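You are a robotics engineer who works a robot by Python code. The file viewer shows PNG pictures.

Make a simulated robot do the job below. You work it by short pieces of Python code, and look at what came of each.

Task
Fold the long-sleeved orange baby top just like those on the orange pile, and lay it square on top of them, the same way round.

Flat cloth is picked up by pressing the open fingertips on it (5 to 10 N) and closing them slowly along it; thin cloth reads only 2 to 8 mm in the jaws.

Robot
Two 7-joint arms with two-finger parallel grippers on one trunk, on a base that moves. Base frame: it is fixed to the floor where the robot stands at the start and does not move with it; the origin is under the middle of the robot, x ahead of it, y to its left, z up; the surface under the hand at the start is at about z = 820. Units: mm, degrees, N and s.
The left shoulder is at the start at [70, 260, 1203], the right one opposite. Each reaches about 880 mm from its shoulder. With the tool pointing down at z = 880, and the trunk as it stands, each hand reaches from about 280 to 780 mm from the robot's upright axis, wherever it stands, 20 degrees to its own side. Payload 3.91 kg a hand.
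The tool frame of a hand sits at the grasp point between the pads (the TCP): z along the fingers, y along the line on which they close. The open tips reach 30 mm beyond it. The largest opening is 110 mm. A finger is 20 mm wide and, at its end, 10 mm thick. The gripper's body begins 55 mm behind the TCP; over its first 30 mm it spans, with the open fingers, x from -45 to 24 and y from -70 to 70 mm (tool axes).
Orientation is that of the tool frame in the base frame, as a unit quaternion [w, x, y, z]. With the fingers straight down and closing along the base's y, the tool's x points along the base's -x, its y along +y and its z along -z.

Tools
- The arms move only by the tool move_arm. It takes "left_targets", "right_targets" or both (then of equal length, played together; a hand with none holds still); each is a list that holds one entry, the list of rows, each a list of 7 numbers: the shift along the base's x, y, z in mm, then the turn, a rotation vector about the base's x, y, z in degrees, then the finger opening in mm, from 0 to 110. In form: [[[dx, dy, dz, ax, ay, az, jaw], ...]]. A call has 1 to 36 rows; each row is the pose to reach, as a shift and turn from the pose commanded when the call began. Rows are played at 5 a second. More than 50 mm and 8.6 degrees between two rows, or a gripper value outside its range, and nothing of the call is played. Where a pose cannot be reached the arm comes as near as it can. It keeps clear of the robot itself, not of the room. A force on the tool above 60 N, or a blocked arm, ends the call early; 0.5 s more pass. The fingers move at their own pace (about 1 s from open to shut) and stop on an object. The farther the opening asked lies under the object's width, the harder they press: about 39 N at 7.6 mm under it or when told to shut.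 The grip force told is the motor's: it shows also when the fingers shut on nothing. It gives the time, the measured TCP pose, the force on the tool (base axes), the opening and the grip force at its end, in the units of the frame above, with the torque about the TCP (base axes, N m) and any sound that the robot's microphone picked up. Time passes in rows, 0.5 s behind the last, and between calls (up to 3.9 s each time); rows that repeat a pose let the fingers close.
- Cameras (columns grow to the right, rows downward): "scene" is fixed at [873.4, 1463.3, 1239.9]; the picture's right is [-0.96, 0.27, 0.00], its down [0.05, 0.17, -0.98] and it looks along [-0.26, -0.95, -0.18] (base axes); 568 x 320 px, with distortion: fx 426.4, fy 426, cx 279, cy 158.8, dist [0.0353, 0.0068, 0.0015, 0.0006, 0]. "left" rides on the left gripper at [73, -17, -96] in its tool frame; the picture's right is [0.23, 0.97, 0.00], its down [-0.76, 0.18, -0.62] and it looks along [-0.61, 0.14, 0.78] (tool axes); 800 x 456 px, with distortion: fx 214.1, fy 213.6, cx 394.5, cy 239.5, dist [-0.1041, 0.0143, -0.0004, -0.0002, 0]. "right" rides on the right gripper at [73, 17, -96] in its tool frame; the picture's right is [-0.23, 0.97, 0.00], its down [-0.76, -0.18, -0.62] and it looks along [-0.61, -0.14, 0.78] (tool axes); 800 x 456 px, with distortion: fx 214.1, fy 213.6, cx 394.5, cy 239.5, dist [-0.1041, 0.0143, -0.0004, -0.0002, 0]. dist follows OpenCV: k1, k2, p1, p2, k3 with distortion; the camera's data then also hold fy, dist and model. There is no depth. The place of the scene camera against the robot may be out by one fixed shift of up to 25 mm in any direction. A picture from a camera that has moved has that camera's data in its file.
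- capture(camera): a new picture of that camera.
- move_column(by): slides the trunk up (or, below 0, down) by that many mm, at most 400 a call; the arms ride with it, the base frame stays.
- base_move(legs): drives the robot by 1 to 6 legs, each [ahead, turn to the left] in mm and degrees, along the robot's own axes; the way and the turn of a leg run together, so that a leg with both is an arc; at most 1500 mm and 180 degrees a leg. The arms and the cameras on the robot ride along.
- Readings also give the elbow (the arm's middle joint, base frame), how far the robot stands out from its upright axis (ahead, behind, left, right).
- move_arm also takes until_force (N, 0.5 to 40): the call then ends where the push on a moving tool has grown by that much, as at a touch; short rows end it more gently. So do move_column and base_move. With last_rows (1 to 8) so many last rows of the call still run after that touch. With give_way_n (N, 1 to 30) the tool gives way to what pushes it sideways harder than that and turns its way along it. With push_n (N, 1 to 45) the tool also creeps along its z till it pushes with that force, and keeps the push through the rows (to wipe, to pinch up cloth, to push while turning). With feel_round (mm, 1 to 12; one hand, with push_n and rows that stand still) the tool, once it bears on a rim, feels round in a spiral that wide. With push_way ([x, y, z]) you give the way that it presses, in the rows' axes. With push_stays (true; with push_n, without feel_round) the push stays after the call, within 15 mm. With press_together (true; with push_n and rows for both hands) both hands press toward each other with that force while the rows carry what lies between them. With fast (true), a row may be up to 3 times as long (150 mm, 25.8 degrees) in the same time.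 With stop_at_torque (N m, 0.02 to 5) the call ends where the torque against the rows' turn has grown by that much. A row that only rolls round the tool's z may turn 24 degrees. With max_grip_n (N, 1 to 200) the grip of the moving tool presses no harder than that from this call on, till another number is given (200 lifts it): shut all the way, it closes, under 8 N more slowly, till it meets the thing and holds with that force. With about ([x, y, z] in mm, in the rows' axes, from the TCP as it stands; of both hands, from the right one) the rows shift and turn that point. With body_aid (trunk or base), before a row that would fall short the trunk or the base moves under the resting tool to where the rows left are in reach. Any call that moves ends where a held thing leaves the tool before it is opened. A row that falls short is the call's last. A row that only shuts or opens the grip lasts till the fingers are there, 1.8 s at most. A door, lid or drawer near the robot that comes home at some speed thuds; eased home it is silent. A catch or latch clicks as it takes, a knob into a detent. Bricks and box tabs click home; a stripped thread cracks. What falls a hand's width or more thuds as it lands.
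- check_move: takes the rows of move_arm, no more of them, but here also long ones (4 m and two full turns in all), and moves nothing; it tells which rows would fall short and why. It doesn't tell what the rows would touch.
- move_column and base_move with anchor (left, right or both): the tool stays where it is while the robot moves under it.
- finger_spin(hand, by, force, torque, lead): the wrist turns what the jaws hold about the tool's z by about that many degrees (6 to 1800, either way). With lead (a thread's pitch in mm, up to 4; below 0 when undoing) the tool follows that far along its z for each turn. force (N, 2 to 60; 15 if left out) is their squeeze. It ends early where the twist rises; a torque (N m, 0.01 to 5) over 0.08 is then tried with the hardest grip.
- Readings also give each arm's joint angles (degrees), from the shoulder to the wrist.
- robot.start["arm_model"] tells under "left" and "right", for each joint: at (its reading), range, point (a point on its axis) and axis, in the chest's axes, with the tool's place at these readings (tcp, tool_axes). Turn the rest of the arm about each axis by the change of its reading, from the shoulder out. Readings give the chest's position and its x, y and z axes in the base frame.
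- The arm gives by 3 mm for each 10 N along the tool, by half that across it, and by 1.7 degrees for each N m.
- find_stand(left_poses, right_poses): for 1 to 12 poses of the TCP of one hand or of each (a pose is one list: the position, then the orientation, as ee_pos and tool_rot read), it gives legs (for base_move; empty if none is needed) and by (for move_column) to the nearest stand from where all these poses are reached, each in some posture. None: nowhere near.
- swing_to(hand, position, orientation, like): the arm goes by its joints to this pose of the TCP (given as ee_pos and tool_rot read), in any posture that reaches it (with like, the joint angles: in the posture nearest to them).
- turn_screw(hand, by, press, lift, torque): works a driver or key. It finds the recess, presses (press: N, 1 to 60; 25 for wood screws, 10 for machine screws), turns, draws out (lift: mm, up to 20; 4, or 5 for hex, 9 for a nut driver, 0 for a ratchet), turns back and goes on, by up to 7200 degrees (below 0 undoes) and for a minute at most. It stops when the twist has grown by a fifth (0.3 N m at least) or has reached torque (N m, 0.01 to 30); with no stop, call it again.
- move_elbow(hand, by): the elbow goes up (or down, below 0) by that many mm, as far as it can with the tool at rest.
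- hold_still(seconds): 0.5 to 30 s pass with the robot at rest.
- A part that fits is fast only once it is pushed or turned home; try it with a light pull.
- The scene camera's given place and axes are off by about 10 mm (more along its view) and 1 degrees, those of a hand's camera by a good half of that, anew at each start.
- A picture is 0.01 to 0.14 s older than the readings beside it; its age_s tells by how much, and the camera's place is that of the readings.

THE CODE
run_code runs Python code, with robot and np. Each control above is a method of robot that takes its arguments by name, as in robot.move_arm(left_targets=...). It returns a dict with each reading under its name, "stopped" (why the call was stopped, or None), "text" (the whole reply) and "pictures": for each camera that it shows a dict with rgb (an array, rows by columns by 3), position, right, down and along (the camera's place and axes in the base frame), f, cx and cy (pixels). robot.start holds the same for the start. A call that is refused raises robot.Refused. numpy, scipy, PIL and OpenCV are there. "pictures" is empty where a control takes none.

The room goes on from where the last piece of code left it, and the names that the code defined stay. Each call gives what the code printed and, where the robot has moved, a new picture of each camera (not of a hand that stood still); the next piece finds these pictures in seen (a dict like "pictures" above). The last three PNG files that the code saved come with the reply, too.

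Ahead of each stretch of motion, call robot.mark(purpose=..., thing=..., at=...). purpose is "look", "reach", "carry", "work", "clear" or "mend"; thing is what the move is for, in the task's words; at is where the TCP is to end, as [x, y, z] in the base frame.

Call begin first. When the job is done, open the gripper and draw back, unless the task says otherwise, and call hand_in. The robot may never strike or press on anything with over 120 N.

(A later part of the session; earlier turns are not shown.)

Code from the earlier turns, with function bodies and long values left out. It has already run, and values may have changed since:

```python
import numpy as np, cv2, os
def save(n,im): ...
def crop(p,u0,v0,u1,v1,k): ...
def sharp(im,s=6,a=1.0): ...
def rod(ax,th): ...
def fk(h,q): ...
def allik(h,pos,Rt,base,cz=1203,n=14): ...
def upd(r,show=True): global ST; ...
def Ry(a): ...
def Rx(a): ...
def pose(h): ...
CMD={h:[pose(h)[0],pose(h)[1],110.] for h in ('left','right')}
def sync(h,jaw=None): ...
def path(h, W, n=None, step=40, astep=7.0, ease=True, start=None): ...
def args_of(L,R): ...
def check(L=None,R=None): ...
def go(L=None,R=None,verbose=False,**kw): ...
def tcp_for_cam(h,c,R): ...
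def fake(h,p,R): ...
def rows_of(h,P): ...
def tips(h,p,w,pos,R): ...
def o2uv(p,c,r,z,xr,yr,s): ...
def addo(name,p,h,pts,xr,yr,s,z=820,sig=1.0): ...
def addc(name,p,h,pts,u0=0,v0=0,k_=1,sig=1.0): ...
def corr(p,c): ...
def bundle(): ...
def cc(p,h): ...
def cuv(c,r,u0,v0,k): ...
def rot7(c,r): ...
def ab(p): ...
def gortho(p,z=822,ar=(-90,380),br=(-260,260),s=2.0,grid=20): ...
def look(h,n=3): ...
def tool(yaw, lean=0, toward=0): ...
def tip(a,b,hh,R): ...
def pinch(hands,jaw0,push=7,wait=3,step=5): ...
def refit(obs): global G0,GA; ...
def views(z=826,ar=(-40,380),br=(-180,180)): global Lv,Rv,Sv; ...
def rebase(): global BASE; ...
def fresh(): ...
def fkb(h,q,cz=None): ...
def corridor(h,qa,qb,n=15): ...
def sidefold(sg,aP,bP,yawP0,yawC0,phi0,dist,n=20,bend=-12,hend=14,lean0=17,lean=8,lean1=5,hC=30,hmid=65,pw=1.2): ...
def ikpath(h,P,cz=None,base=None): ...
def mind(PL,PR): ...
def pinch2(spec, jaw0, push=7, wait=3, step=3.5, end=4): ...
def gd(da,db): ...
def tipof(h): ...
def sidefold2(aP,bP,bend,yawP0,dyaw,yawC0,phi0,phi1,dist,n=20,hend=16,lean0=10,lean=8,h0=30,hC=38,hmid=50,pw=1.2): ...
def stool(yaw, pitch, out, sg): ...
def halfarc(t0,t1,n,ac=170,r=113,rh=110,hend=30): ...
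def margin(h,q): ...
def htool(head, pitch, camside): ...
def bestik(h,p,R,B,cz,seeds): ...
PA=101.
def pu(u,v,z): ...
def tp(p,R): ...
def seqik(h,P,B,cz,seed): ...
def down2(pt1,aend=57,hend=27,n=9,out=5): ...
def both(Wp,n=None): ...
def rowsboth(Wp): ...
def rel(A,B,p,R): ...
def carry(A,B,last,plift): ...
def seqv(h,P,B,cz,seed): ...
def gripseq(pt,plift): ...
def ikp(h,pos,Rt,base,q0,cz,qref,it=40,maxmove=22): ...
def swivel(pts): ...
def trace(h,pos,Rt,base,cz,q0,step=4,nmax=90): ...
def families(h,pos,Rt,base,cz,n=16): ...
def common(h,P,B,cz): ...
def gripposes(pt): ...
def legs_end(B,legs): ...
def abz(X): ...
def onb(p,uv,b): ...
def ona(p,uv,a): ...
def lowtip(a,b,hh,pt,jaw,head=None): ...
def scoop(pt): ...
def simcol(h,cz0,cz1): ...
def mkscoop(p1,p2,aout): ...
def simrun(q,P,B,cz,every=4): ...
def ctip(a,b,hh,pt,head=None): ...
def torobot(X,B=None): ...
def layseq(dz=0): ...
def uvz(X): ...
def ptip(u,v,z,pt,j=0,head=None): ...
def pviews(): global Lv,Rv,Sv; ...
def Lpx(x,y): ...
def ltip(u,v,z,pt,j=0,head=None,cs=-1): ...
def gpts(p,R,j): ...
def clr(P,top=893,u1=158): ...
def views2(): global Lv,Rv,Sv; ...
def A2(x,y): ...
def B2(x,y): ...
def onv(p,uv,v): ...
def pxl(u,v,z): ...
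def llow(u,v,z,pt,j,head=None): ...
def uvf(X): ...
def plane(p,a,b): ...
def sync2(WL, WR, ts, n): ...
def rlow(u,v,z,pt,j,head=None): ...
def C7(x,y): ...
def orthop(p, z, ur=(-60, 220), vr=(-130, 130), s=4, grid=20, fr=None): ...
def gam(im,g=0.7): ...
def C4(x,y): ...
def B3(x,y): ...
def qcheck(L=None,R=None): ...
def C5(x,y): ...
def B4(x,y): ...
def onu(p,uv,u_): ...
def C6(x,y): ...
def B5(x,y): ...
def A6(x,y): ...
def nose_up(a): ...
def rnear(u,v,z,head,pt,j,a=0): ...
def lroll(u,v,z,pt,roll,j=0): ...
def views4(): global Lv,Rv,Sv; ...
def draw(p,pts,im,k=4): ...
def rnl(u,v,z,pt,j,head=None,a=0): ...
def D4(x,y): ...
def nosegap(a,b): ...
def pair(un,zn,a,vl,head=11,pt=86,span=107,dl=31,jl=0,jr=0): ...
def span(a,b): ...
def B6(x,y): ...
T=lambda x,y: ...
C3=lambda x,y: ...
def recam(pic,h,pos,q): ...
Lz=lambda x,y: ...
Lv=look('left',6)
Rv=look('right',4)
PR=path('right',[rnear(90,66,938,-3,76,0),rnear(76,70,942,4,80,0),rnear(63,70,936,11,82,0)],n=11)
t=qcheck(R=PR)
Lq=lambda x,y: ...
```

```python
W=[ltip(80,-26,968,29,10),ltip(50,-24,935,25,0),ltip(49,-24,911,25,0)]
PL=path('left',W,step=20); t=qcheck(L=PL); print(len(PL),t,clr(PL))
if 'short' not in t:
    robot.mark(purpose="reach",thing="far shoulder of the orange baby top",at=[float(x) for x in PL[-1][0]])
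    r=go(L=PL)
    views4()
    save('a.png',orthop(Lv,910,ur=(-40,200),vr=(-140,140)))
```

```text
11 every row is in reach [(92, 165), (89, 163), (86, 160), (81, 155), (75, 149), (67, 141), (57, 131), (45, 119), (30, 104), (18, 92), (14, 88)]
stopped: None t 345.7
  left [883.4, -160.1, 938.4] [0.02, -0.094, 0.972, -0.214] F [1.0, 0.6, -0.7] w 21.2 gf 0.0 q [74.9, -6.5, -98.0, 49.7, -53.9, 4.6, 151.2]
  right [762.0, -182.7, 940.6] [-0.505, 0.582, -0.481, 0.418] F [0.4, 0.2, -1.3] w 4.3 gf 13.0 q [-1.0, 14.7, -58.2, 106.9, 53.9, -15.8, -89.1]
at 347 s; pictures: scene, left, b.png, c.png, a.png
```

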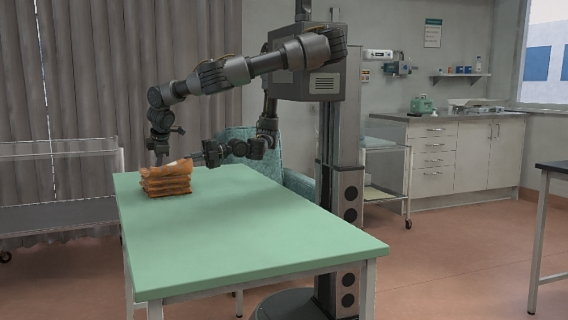

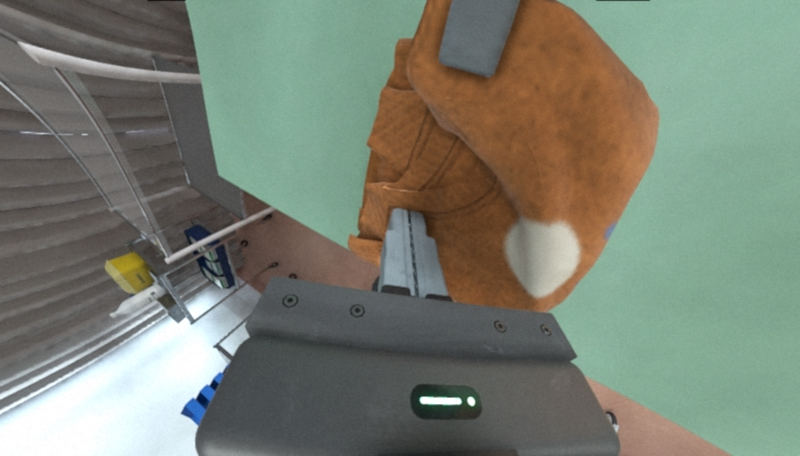

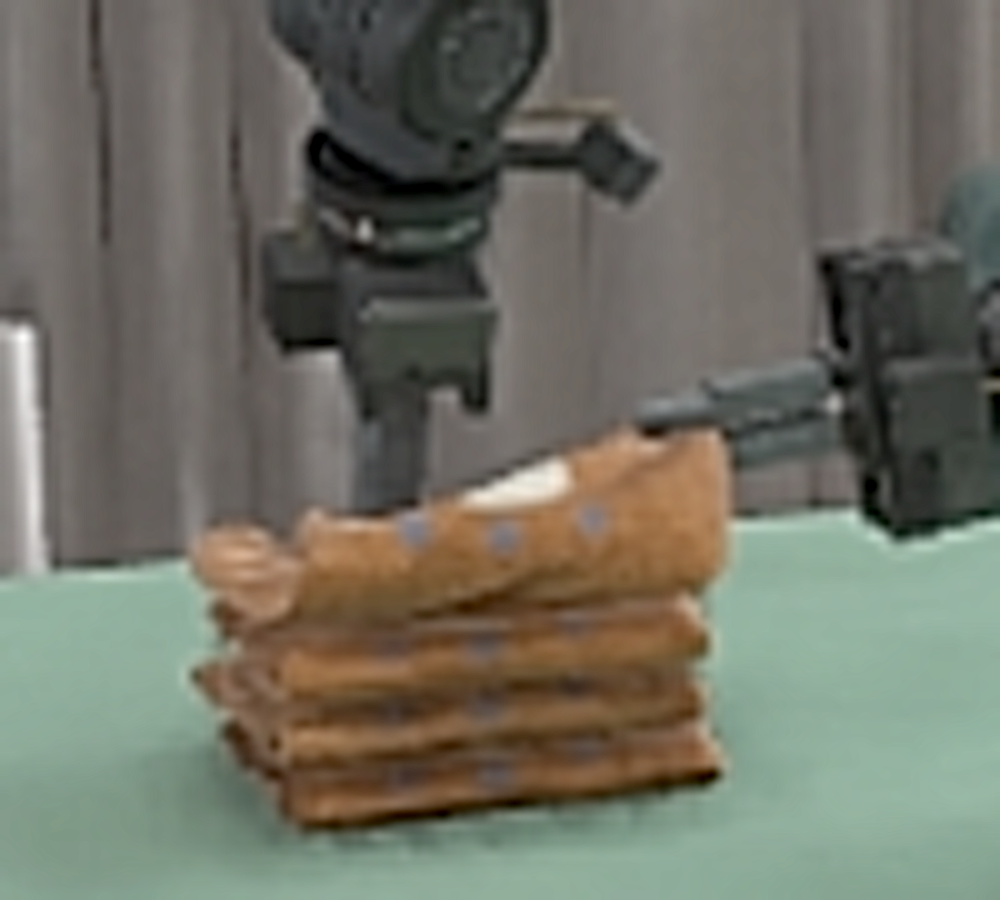

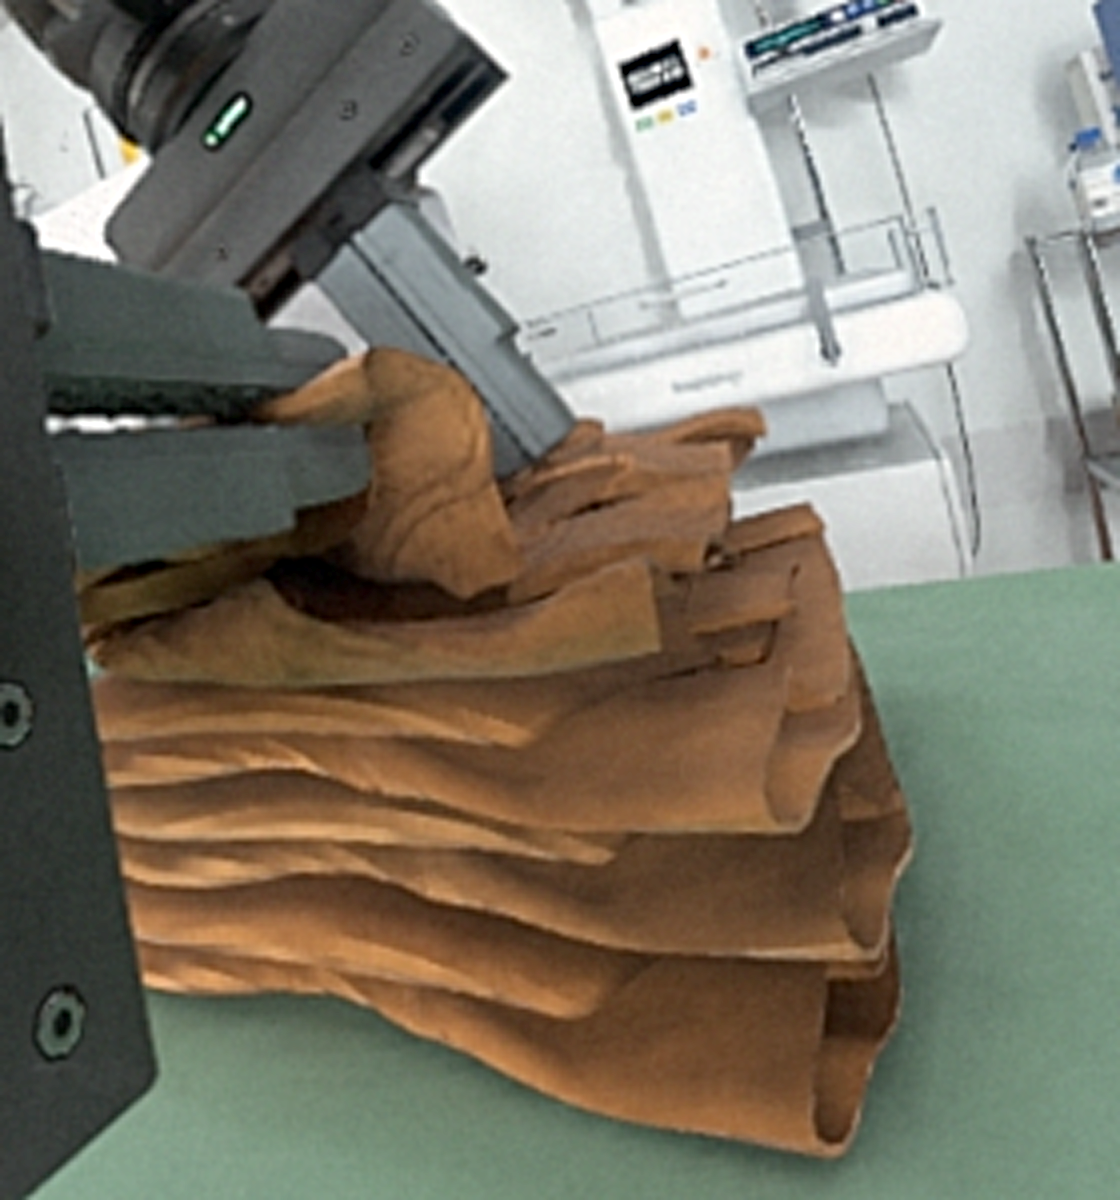

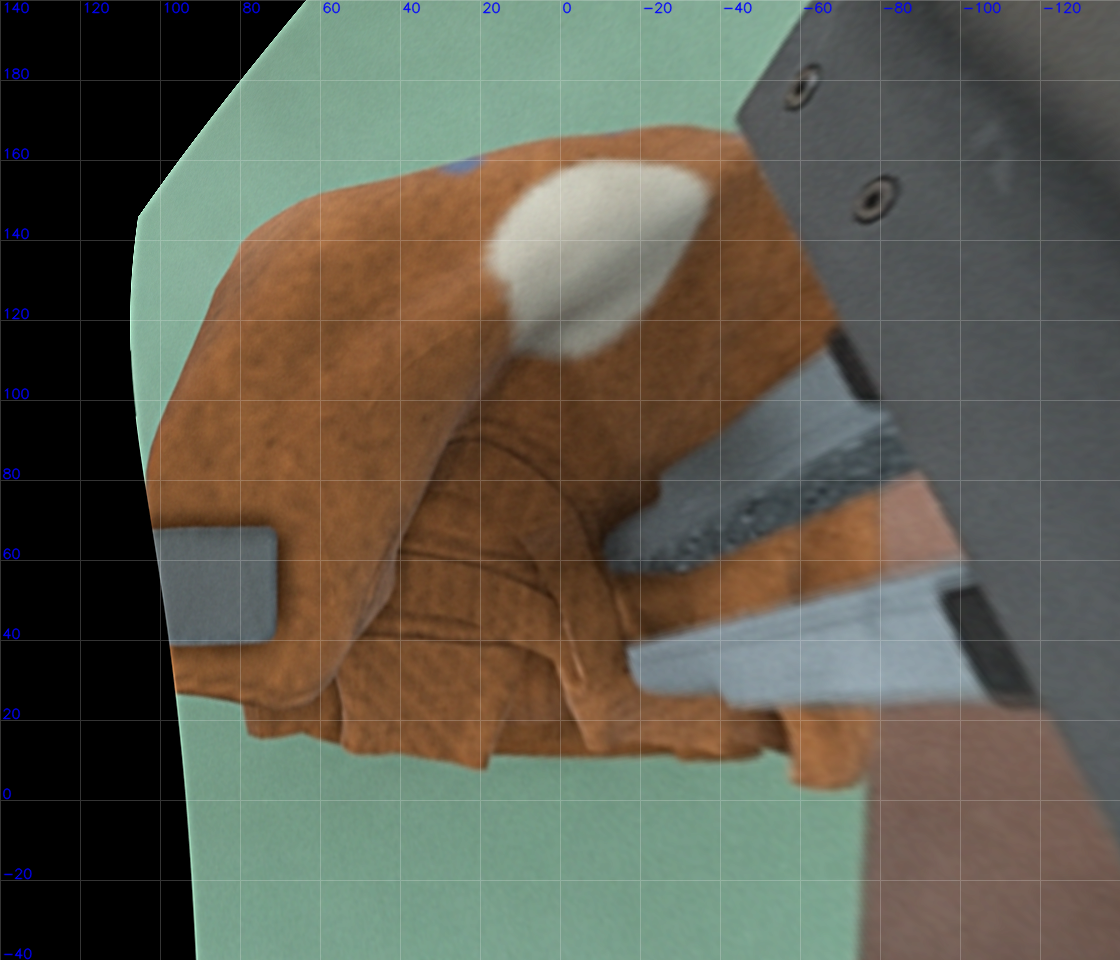

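```python
PL=path('left',[ltip(46,-44,911,25,0)],n=6)
robot.mark(purpose="work",thing="far shoulder of the orange baby top",at=[float(x) for x in PL[-1][0]])
r=go(L=PL)
views4()
save('a.png',orthop(Lv,910,ur=(-40,200),vr=(-140,140)))
```

```text
stopped: None t 348.5
  left [904.0, -159.2, 938.9] [0.02, -0.094, 0.972, -0.213] F [0.7, -0.4, -0.9] w 0.3 gf 0.0 q [75.6, -10.6, -100.1, 38.9, -53.9, 10.6, 147.1]
  right [762.1, -182.8, 940.6] [-0.505, 0.582, -0.481, 0.418] F [0.2, 0.2, -1.1] w 4.3 gf 13.7 q [-1.0, 14.7, -58.2, 106.9, 53.9, -15.8, -89.1]
at 348 s; pictures: scene, left, b.png, c.png, a.png
```

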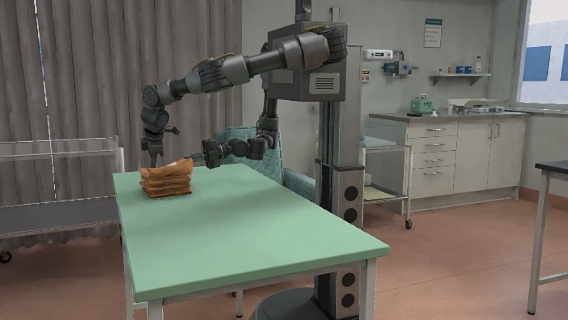

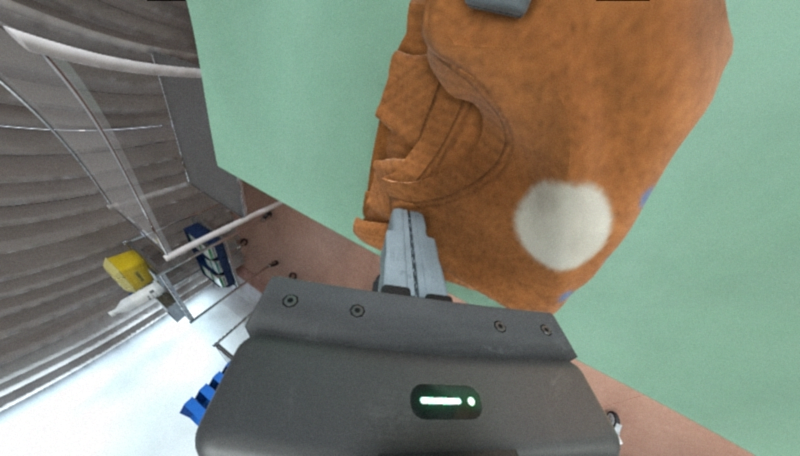

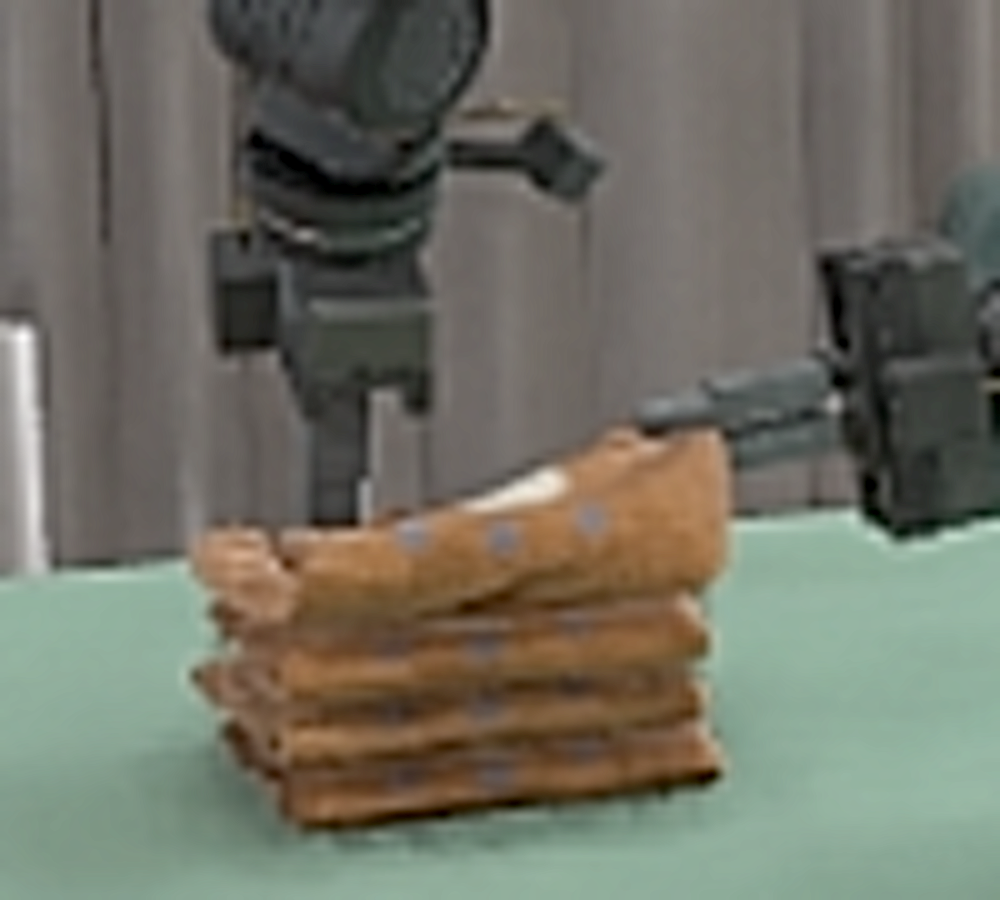

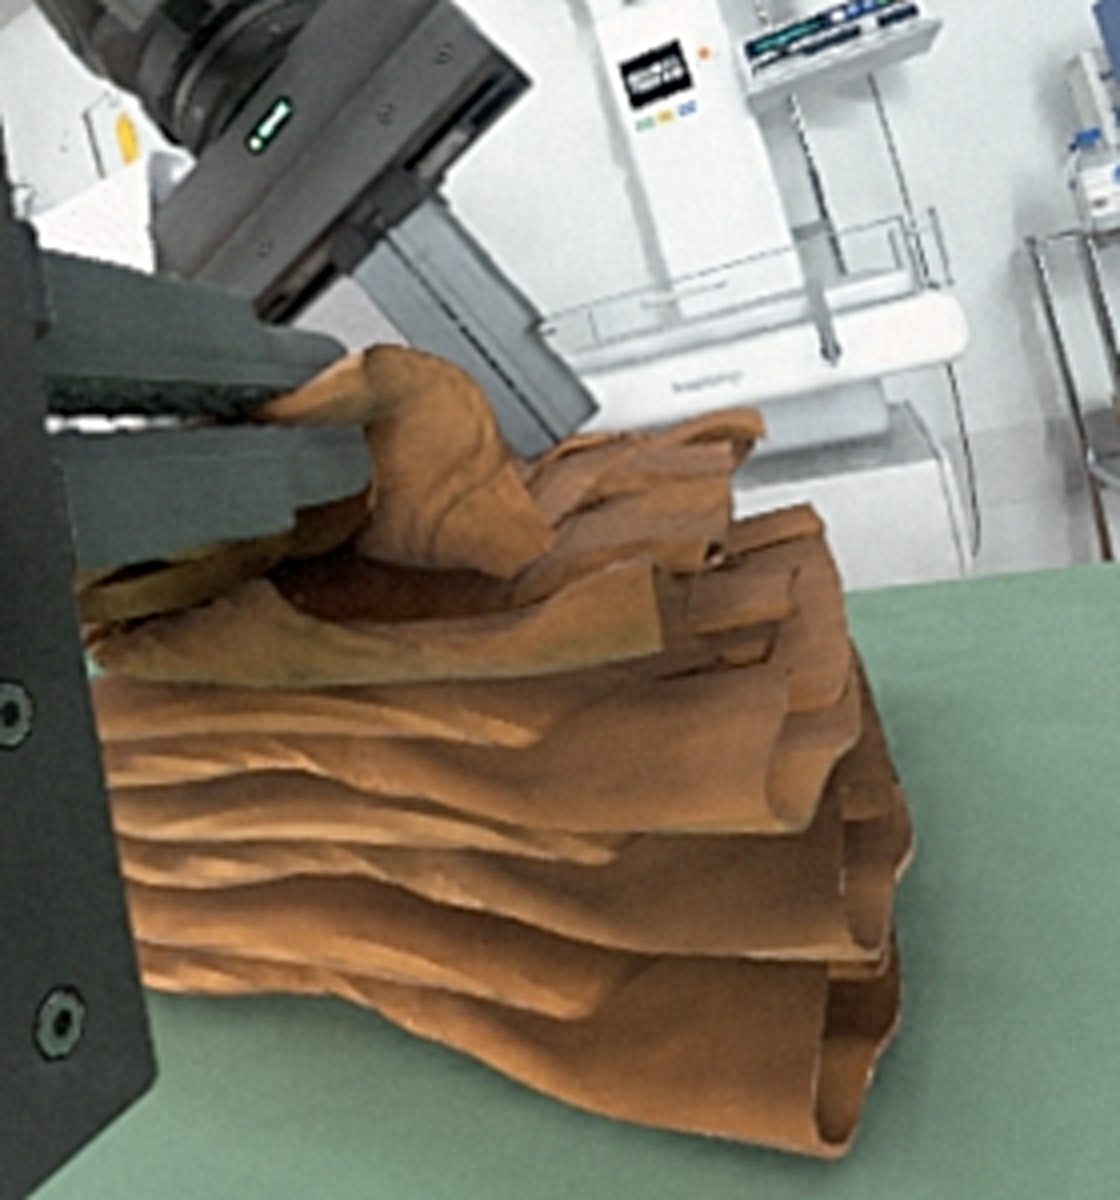

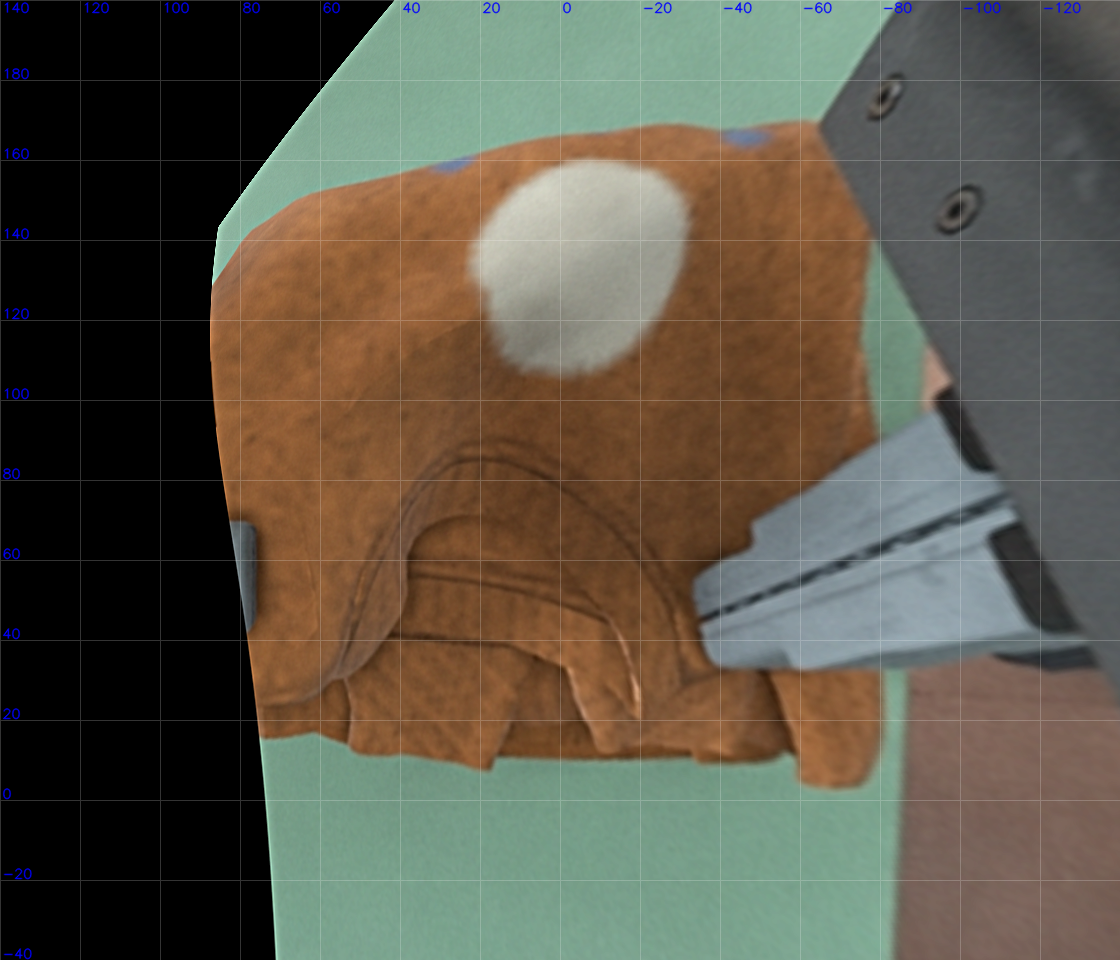

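```python
PLl,PRr=sync2([ltip(43,-63,911,25,0)],[rnear(62,69,927,11,84,0)],[1.0],7)
t=qcheck(L=PLl,R=PRr); print(t,clr(PRr))
if 'short' not in t:
    robot.mark(purpose="work",thing="far shoulder of the orange baby top",at=[float(x) for x in PLl[-1][0]])
    r=go(L=PLl,R=PRr)
    views4()
    save('a.png',orthop(Lv,910,ur=(-40,200),vr=(-140,140)))
```

```text
every row is in reach [(31, 59), (29, 57), (27, 54), (25, 52), (24, 50), (22, 48), (21, 47)]
stopped: None t 350.4
  left [923.5, -159.4, 938.4] [0.019, -0.093, 0.972, -0.213] F [0.6, -0.4, -0.9] w 0.3 gf 0.0 q [76.4, -17.1, -109.0, 24.8, -51.3, 22.7, 146.1]
  right [762.9, -183.5, 930.3] [-0.514, 0.573, -0.474, 0.427] F [0.5, 0.1, -1.1] w 4.3 gf 13.4 q [-1.1, 14.6, -58.3, 103.8, 53.6, -12.0, -86.7]
at 350 s; pictures: scene, right, left, b.png, c.png, a.png
```

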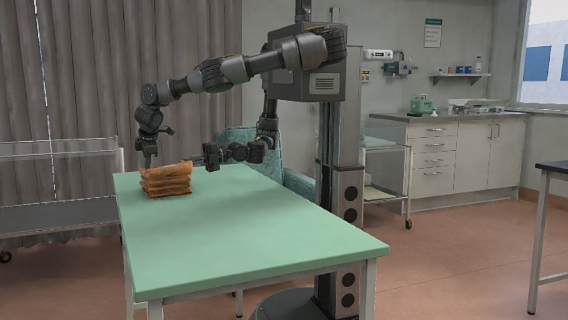

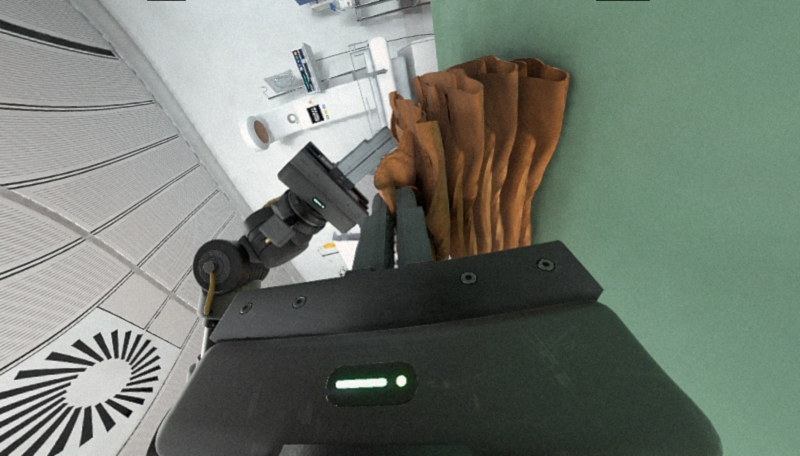

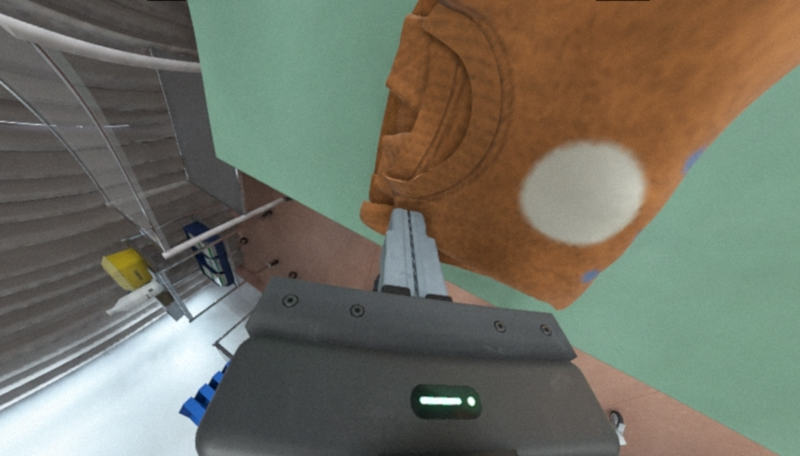

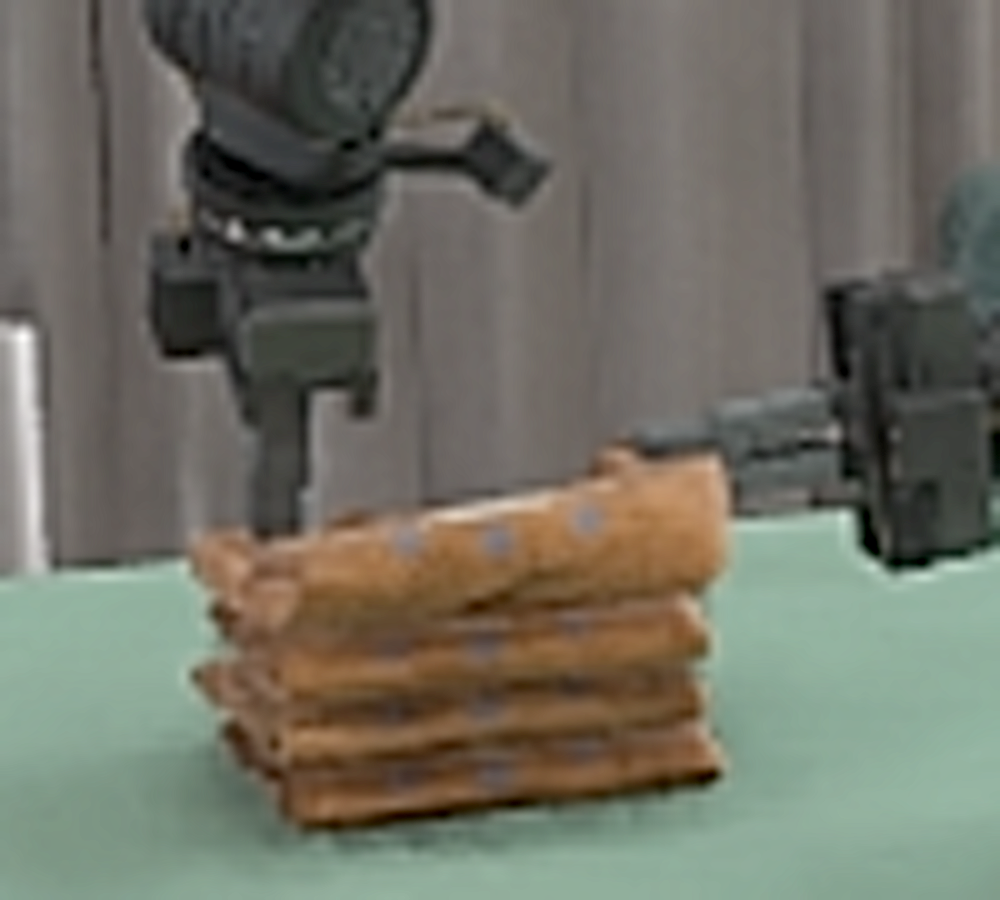

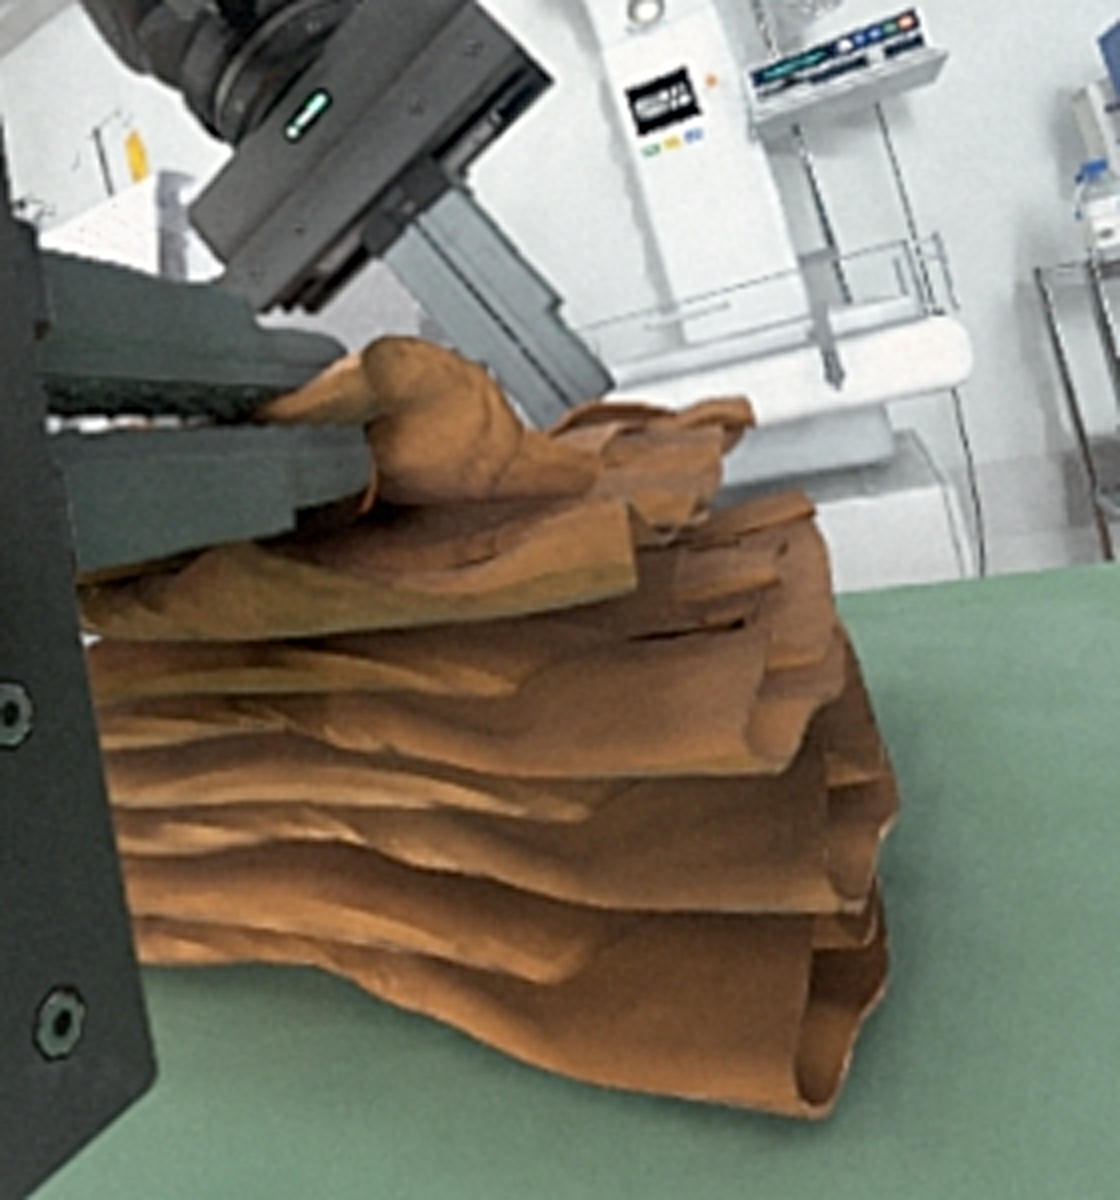

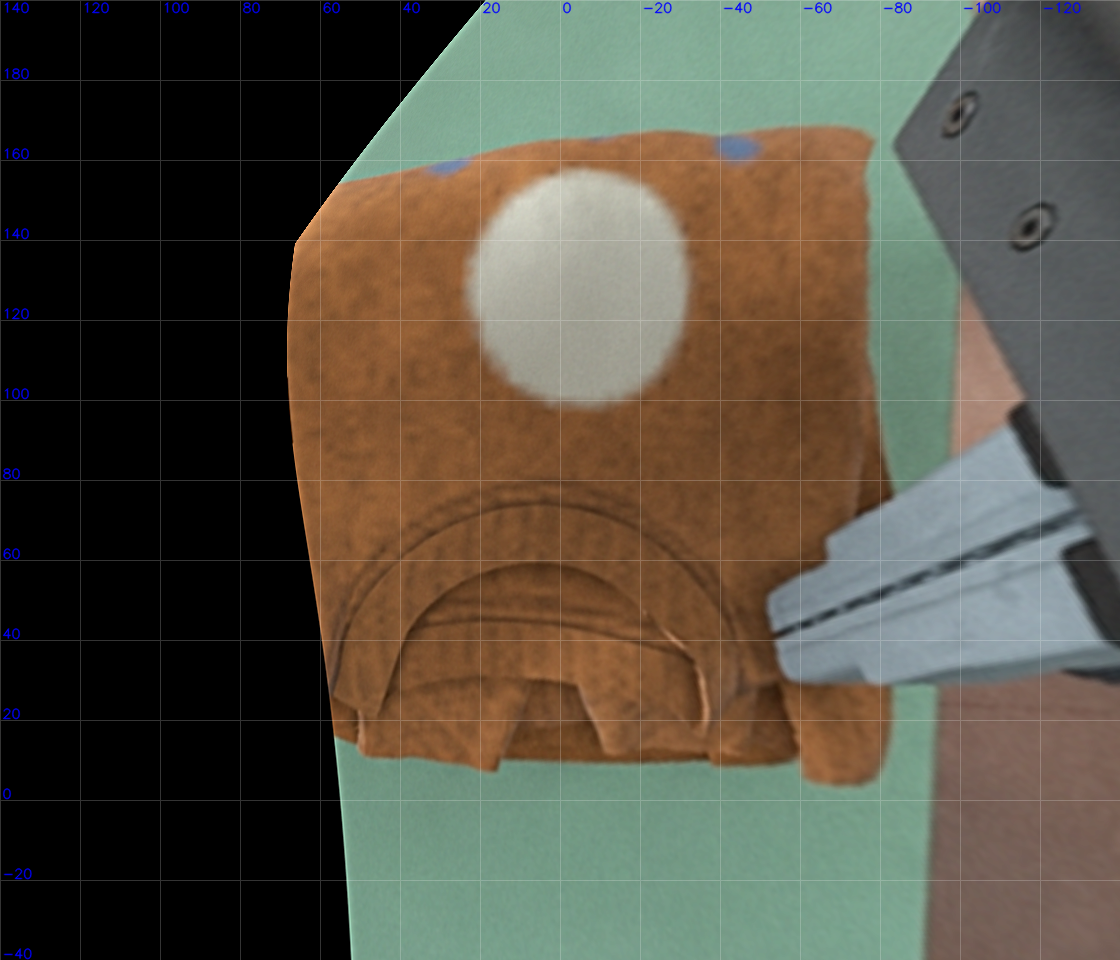

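```python
Sv=look('scene',16); Rv=look('right',6)
save('b.png',gam(sharp(crop(Sv,135,152,200,200,18),15,0.9),0.8))
save('c.png',gam(cv2.rotate(sharp(crop(Rv,365,90,475,265,9),9,0.7),cv2.ROTATE_90_CLOCKWISE),0.7))
for q in ((80,600),(220,545),(350,590),(630,505),(635,585),(90,645)): print(q,onv(Rv,A2(*q),80))
```

```text
(80, 600) [114.0, 80.0, 904.0]
(220, 545) [78.0, 80.0, 910.0]
(350, 590) [56.0, 80.0, 900.0]
(630, 505) [13.0, 80.0, 906.0]
(635, 585) [15.0, 80.0, 896.0]
(90, 645) [114.0, 80.0, 895.0]
at 350 s; pictures: b.png, c.png
```

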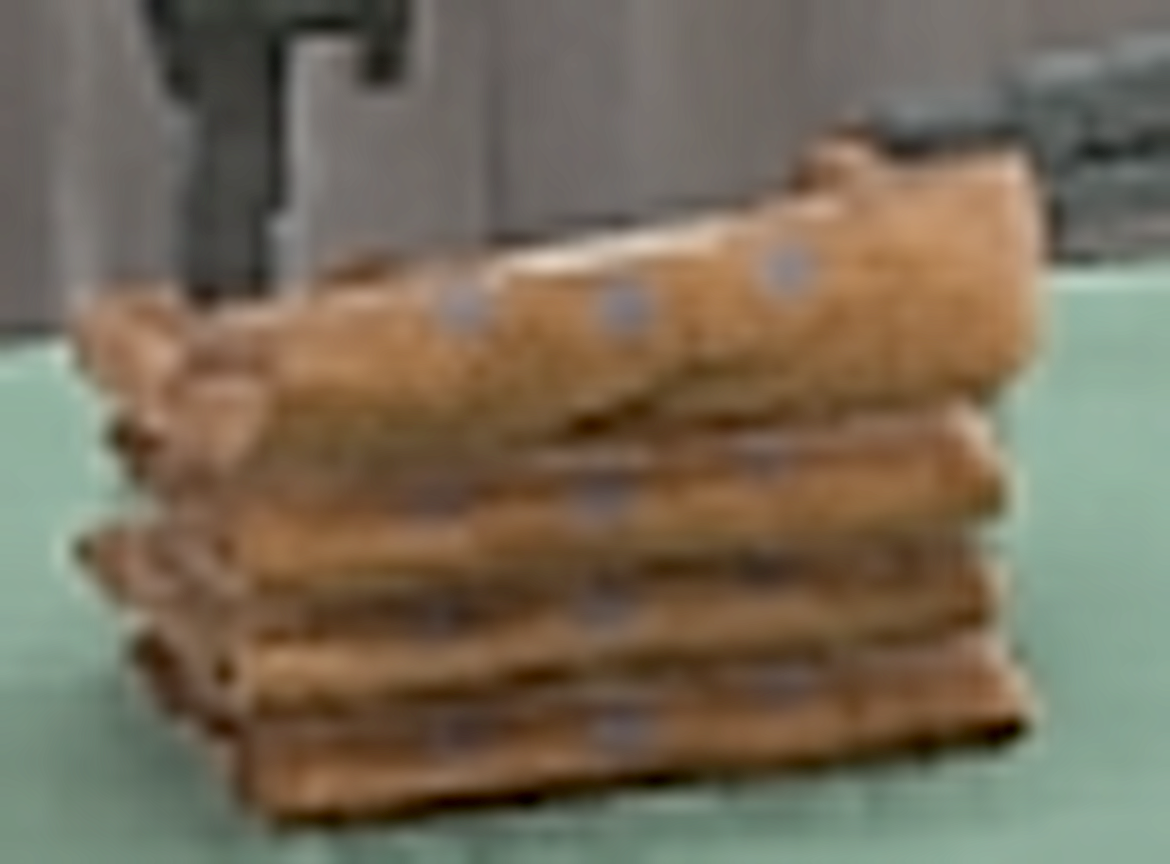

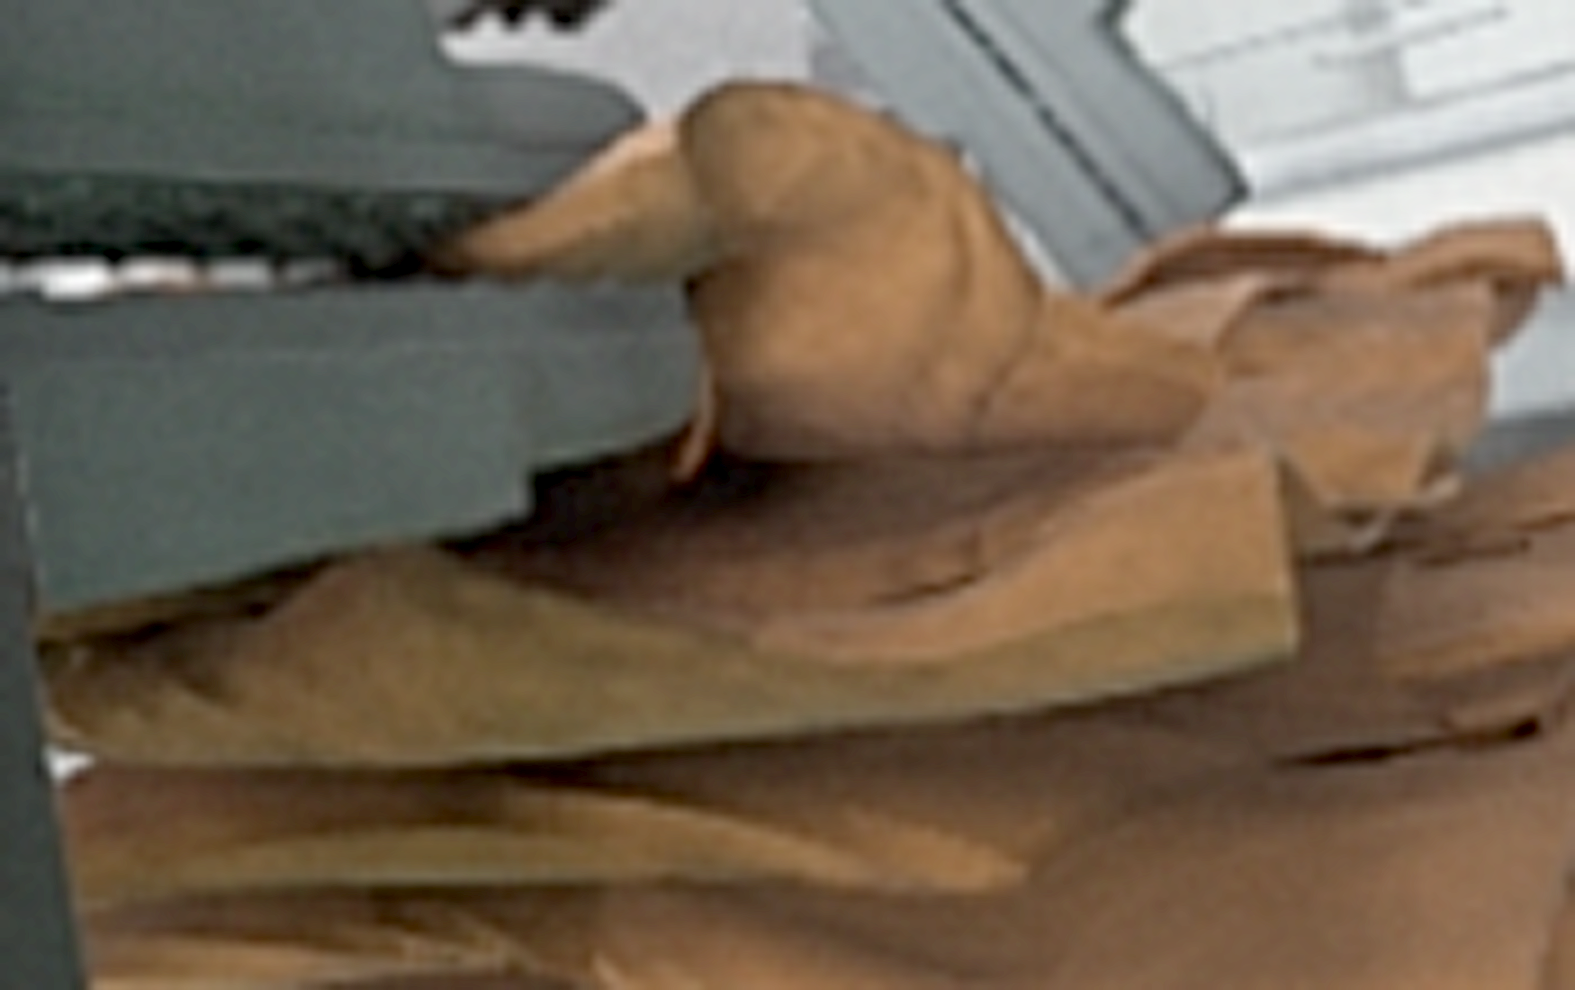

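```python
Rr=CMD['right'][1]; p=CMD['right'][0]
ul,vl_,zl=uvz(p+Rr.apply([0,4.3/2,30]))[0]; print(ul,vl_,zl)
op=[rnl(ul,vl_,zl,84,14,head=11),rnl(ul,vl_,zl-2,84,24,head=11),rnl(ul,vl_,zl-3,84,26,head=11),rnl(ul,vl_,zl-3,84,26,head=11)]
W=[rnl(ul-22,vl_+2,zl-3,84,26,head=11),rnl(ul-46,vl_+12,zl-2,84,26,head=11),rnl(ul-40,vl_+55,zl,84,26,head=11),rnl(80,145,918,84,26,head=11),rnl(150,140,912,84,26,head=11)]
P2=path('right',W,start=op[-1],step=17,astep=7)
PR=op+P2; t=qcheck(R=PR); print(len(PR),t,clr(PR))
print([uvz(p+R.apply([0,j/2,30]))[0].tolist() for p,R,j in PR])
if 'short' not in t:
    robot.mark(purpose="clear",thing="near shoulder of the orange baby top",at=[float(x) for x in PR[-1][0]])
    r=go(R=PR)
    views4()
    save('a.png',orthop(Lv,910,ur=(-40,200),vr=(-140,140)))
```

```text
62.0 69.0 925.0
22 every row is in reach [(19, 52), (18, 55), (17, 55), (17, 55), (17, 55), (17, 55), (17, 55), (19, 56), (20, 56), (24, 57), (38, 58), (50, 58), (57, 57), (61, 55), (64, 52), (64, 51), (64, 49), (63, 48), (61, 47), (60, 46), (58, 45), (58, 45)]
[[62.0, 69.0, 925.0], [62.0, 69.0, 923.0], [62.0, 69.0, 922.0], [62.0, 69.0, 922.0], [60.0, 69.0, 922.0], [53.0, 69.0, 922.0], [43.0, 71.0, 922.0], [26.0, 75.0, 922.0], [16.0, 82.0, 923.0], [17.0, 95.0, 924.0], [20.0, 114.0, 925.0], [23.0, 127.0, 925.0], [34.0, 135.0, 924.0], [51.0, 141.0, 922.0], [69.0, 144.0, 919.0], [85.0, 145.0, 918.0], [100.0, 145.0, 916.0], [115.0, 144.0, 915.0], [130.0, 143.0, 913.0], [141.0, 142.0, 913.0], [148.0, 140.0, 912.0], [150.0, 140.0, 912.0]]
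stopped: None t 355.0
  left [923.5, -159.1, 938.4] [0.02, -0.094, 0.972, -0.213] F [0.9, -0.2, -0.8] w 0.3 gf 0.1 q [76.4, -17.1, -109.1, 24.7, -51.3, 22.7, 146.1]
  right [678.1, -110.1, 928.7] [-0.514, 0.573, -0.474, 0.427] F [0.3, -0.1, -1.2] w 25.8 gf 0.0 q [-8.9, 4.3, -64.8, 102.0, 59.9, -3.1, -96.9]
at 355 s; pictures: scene, right, b.png, c.png, a.png
```

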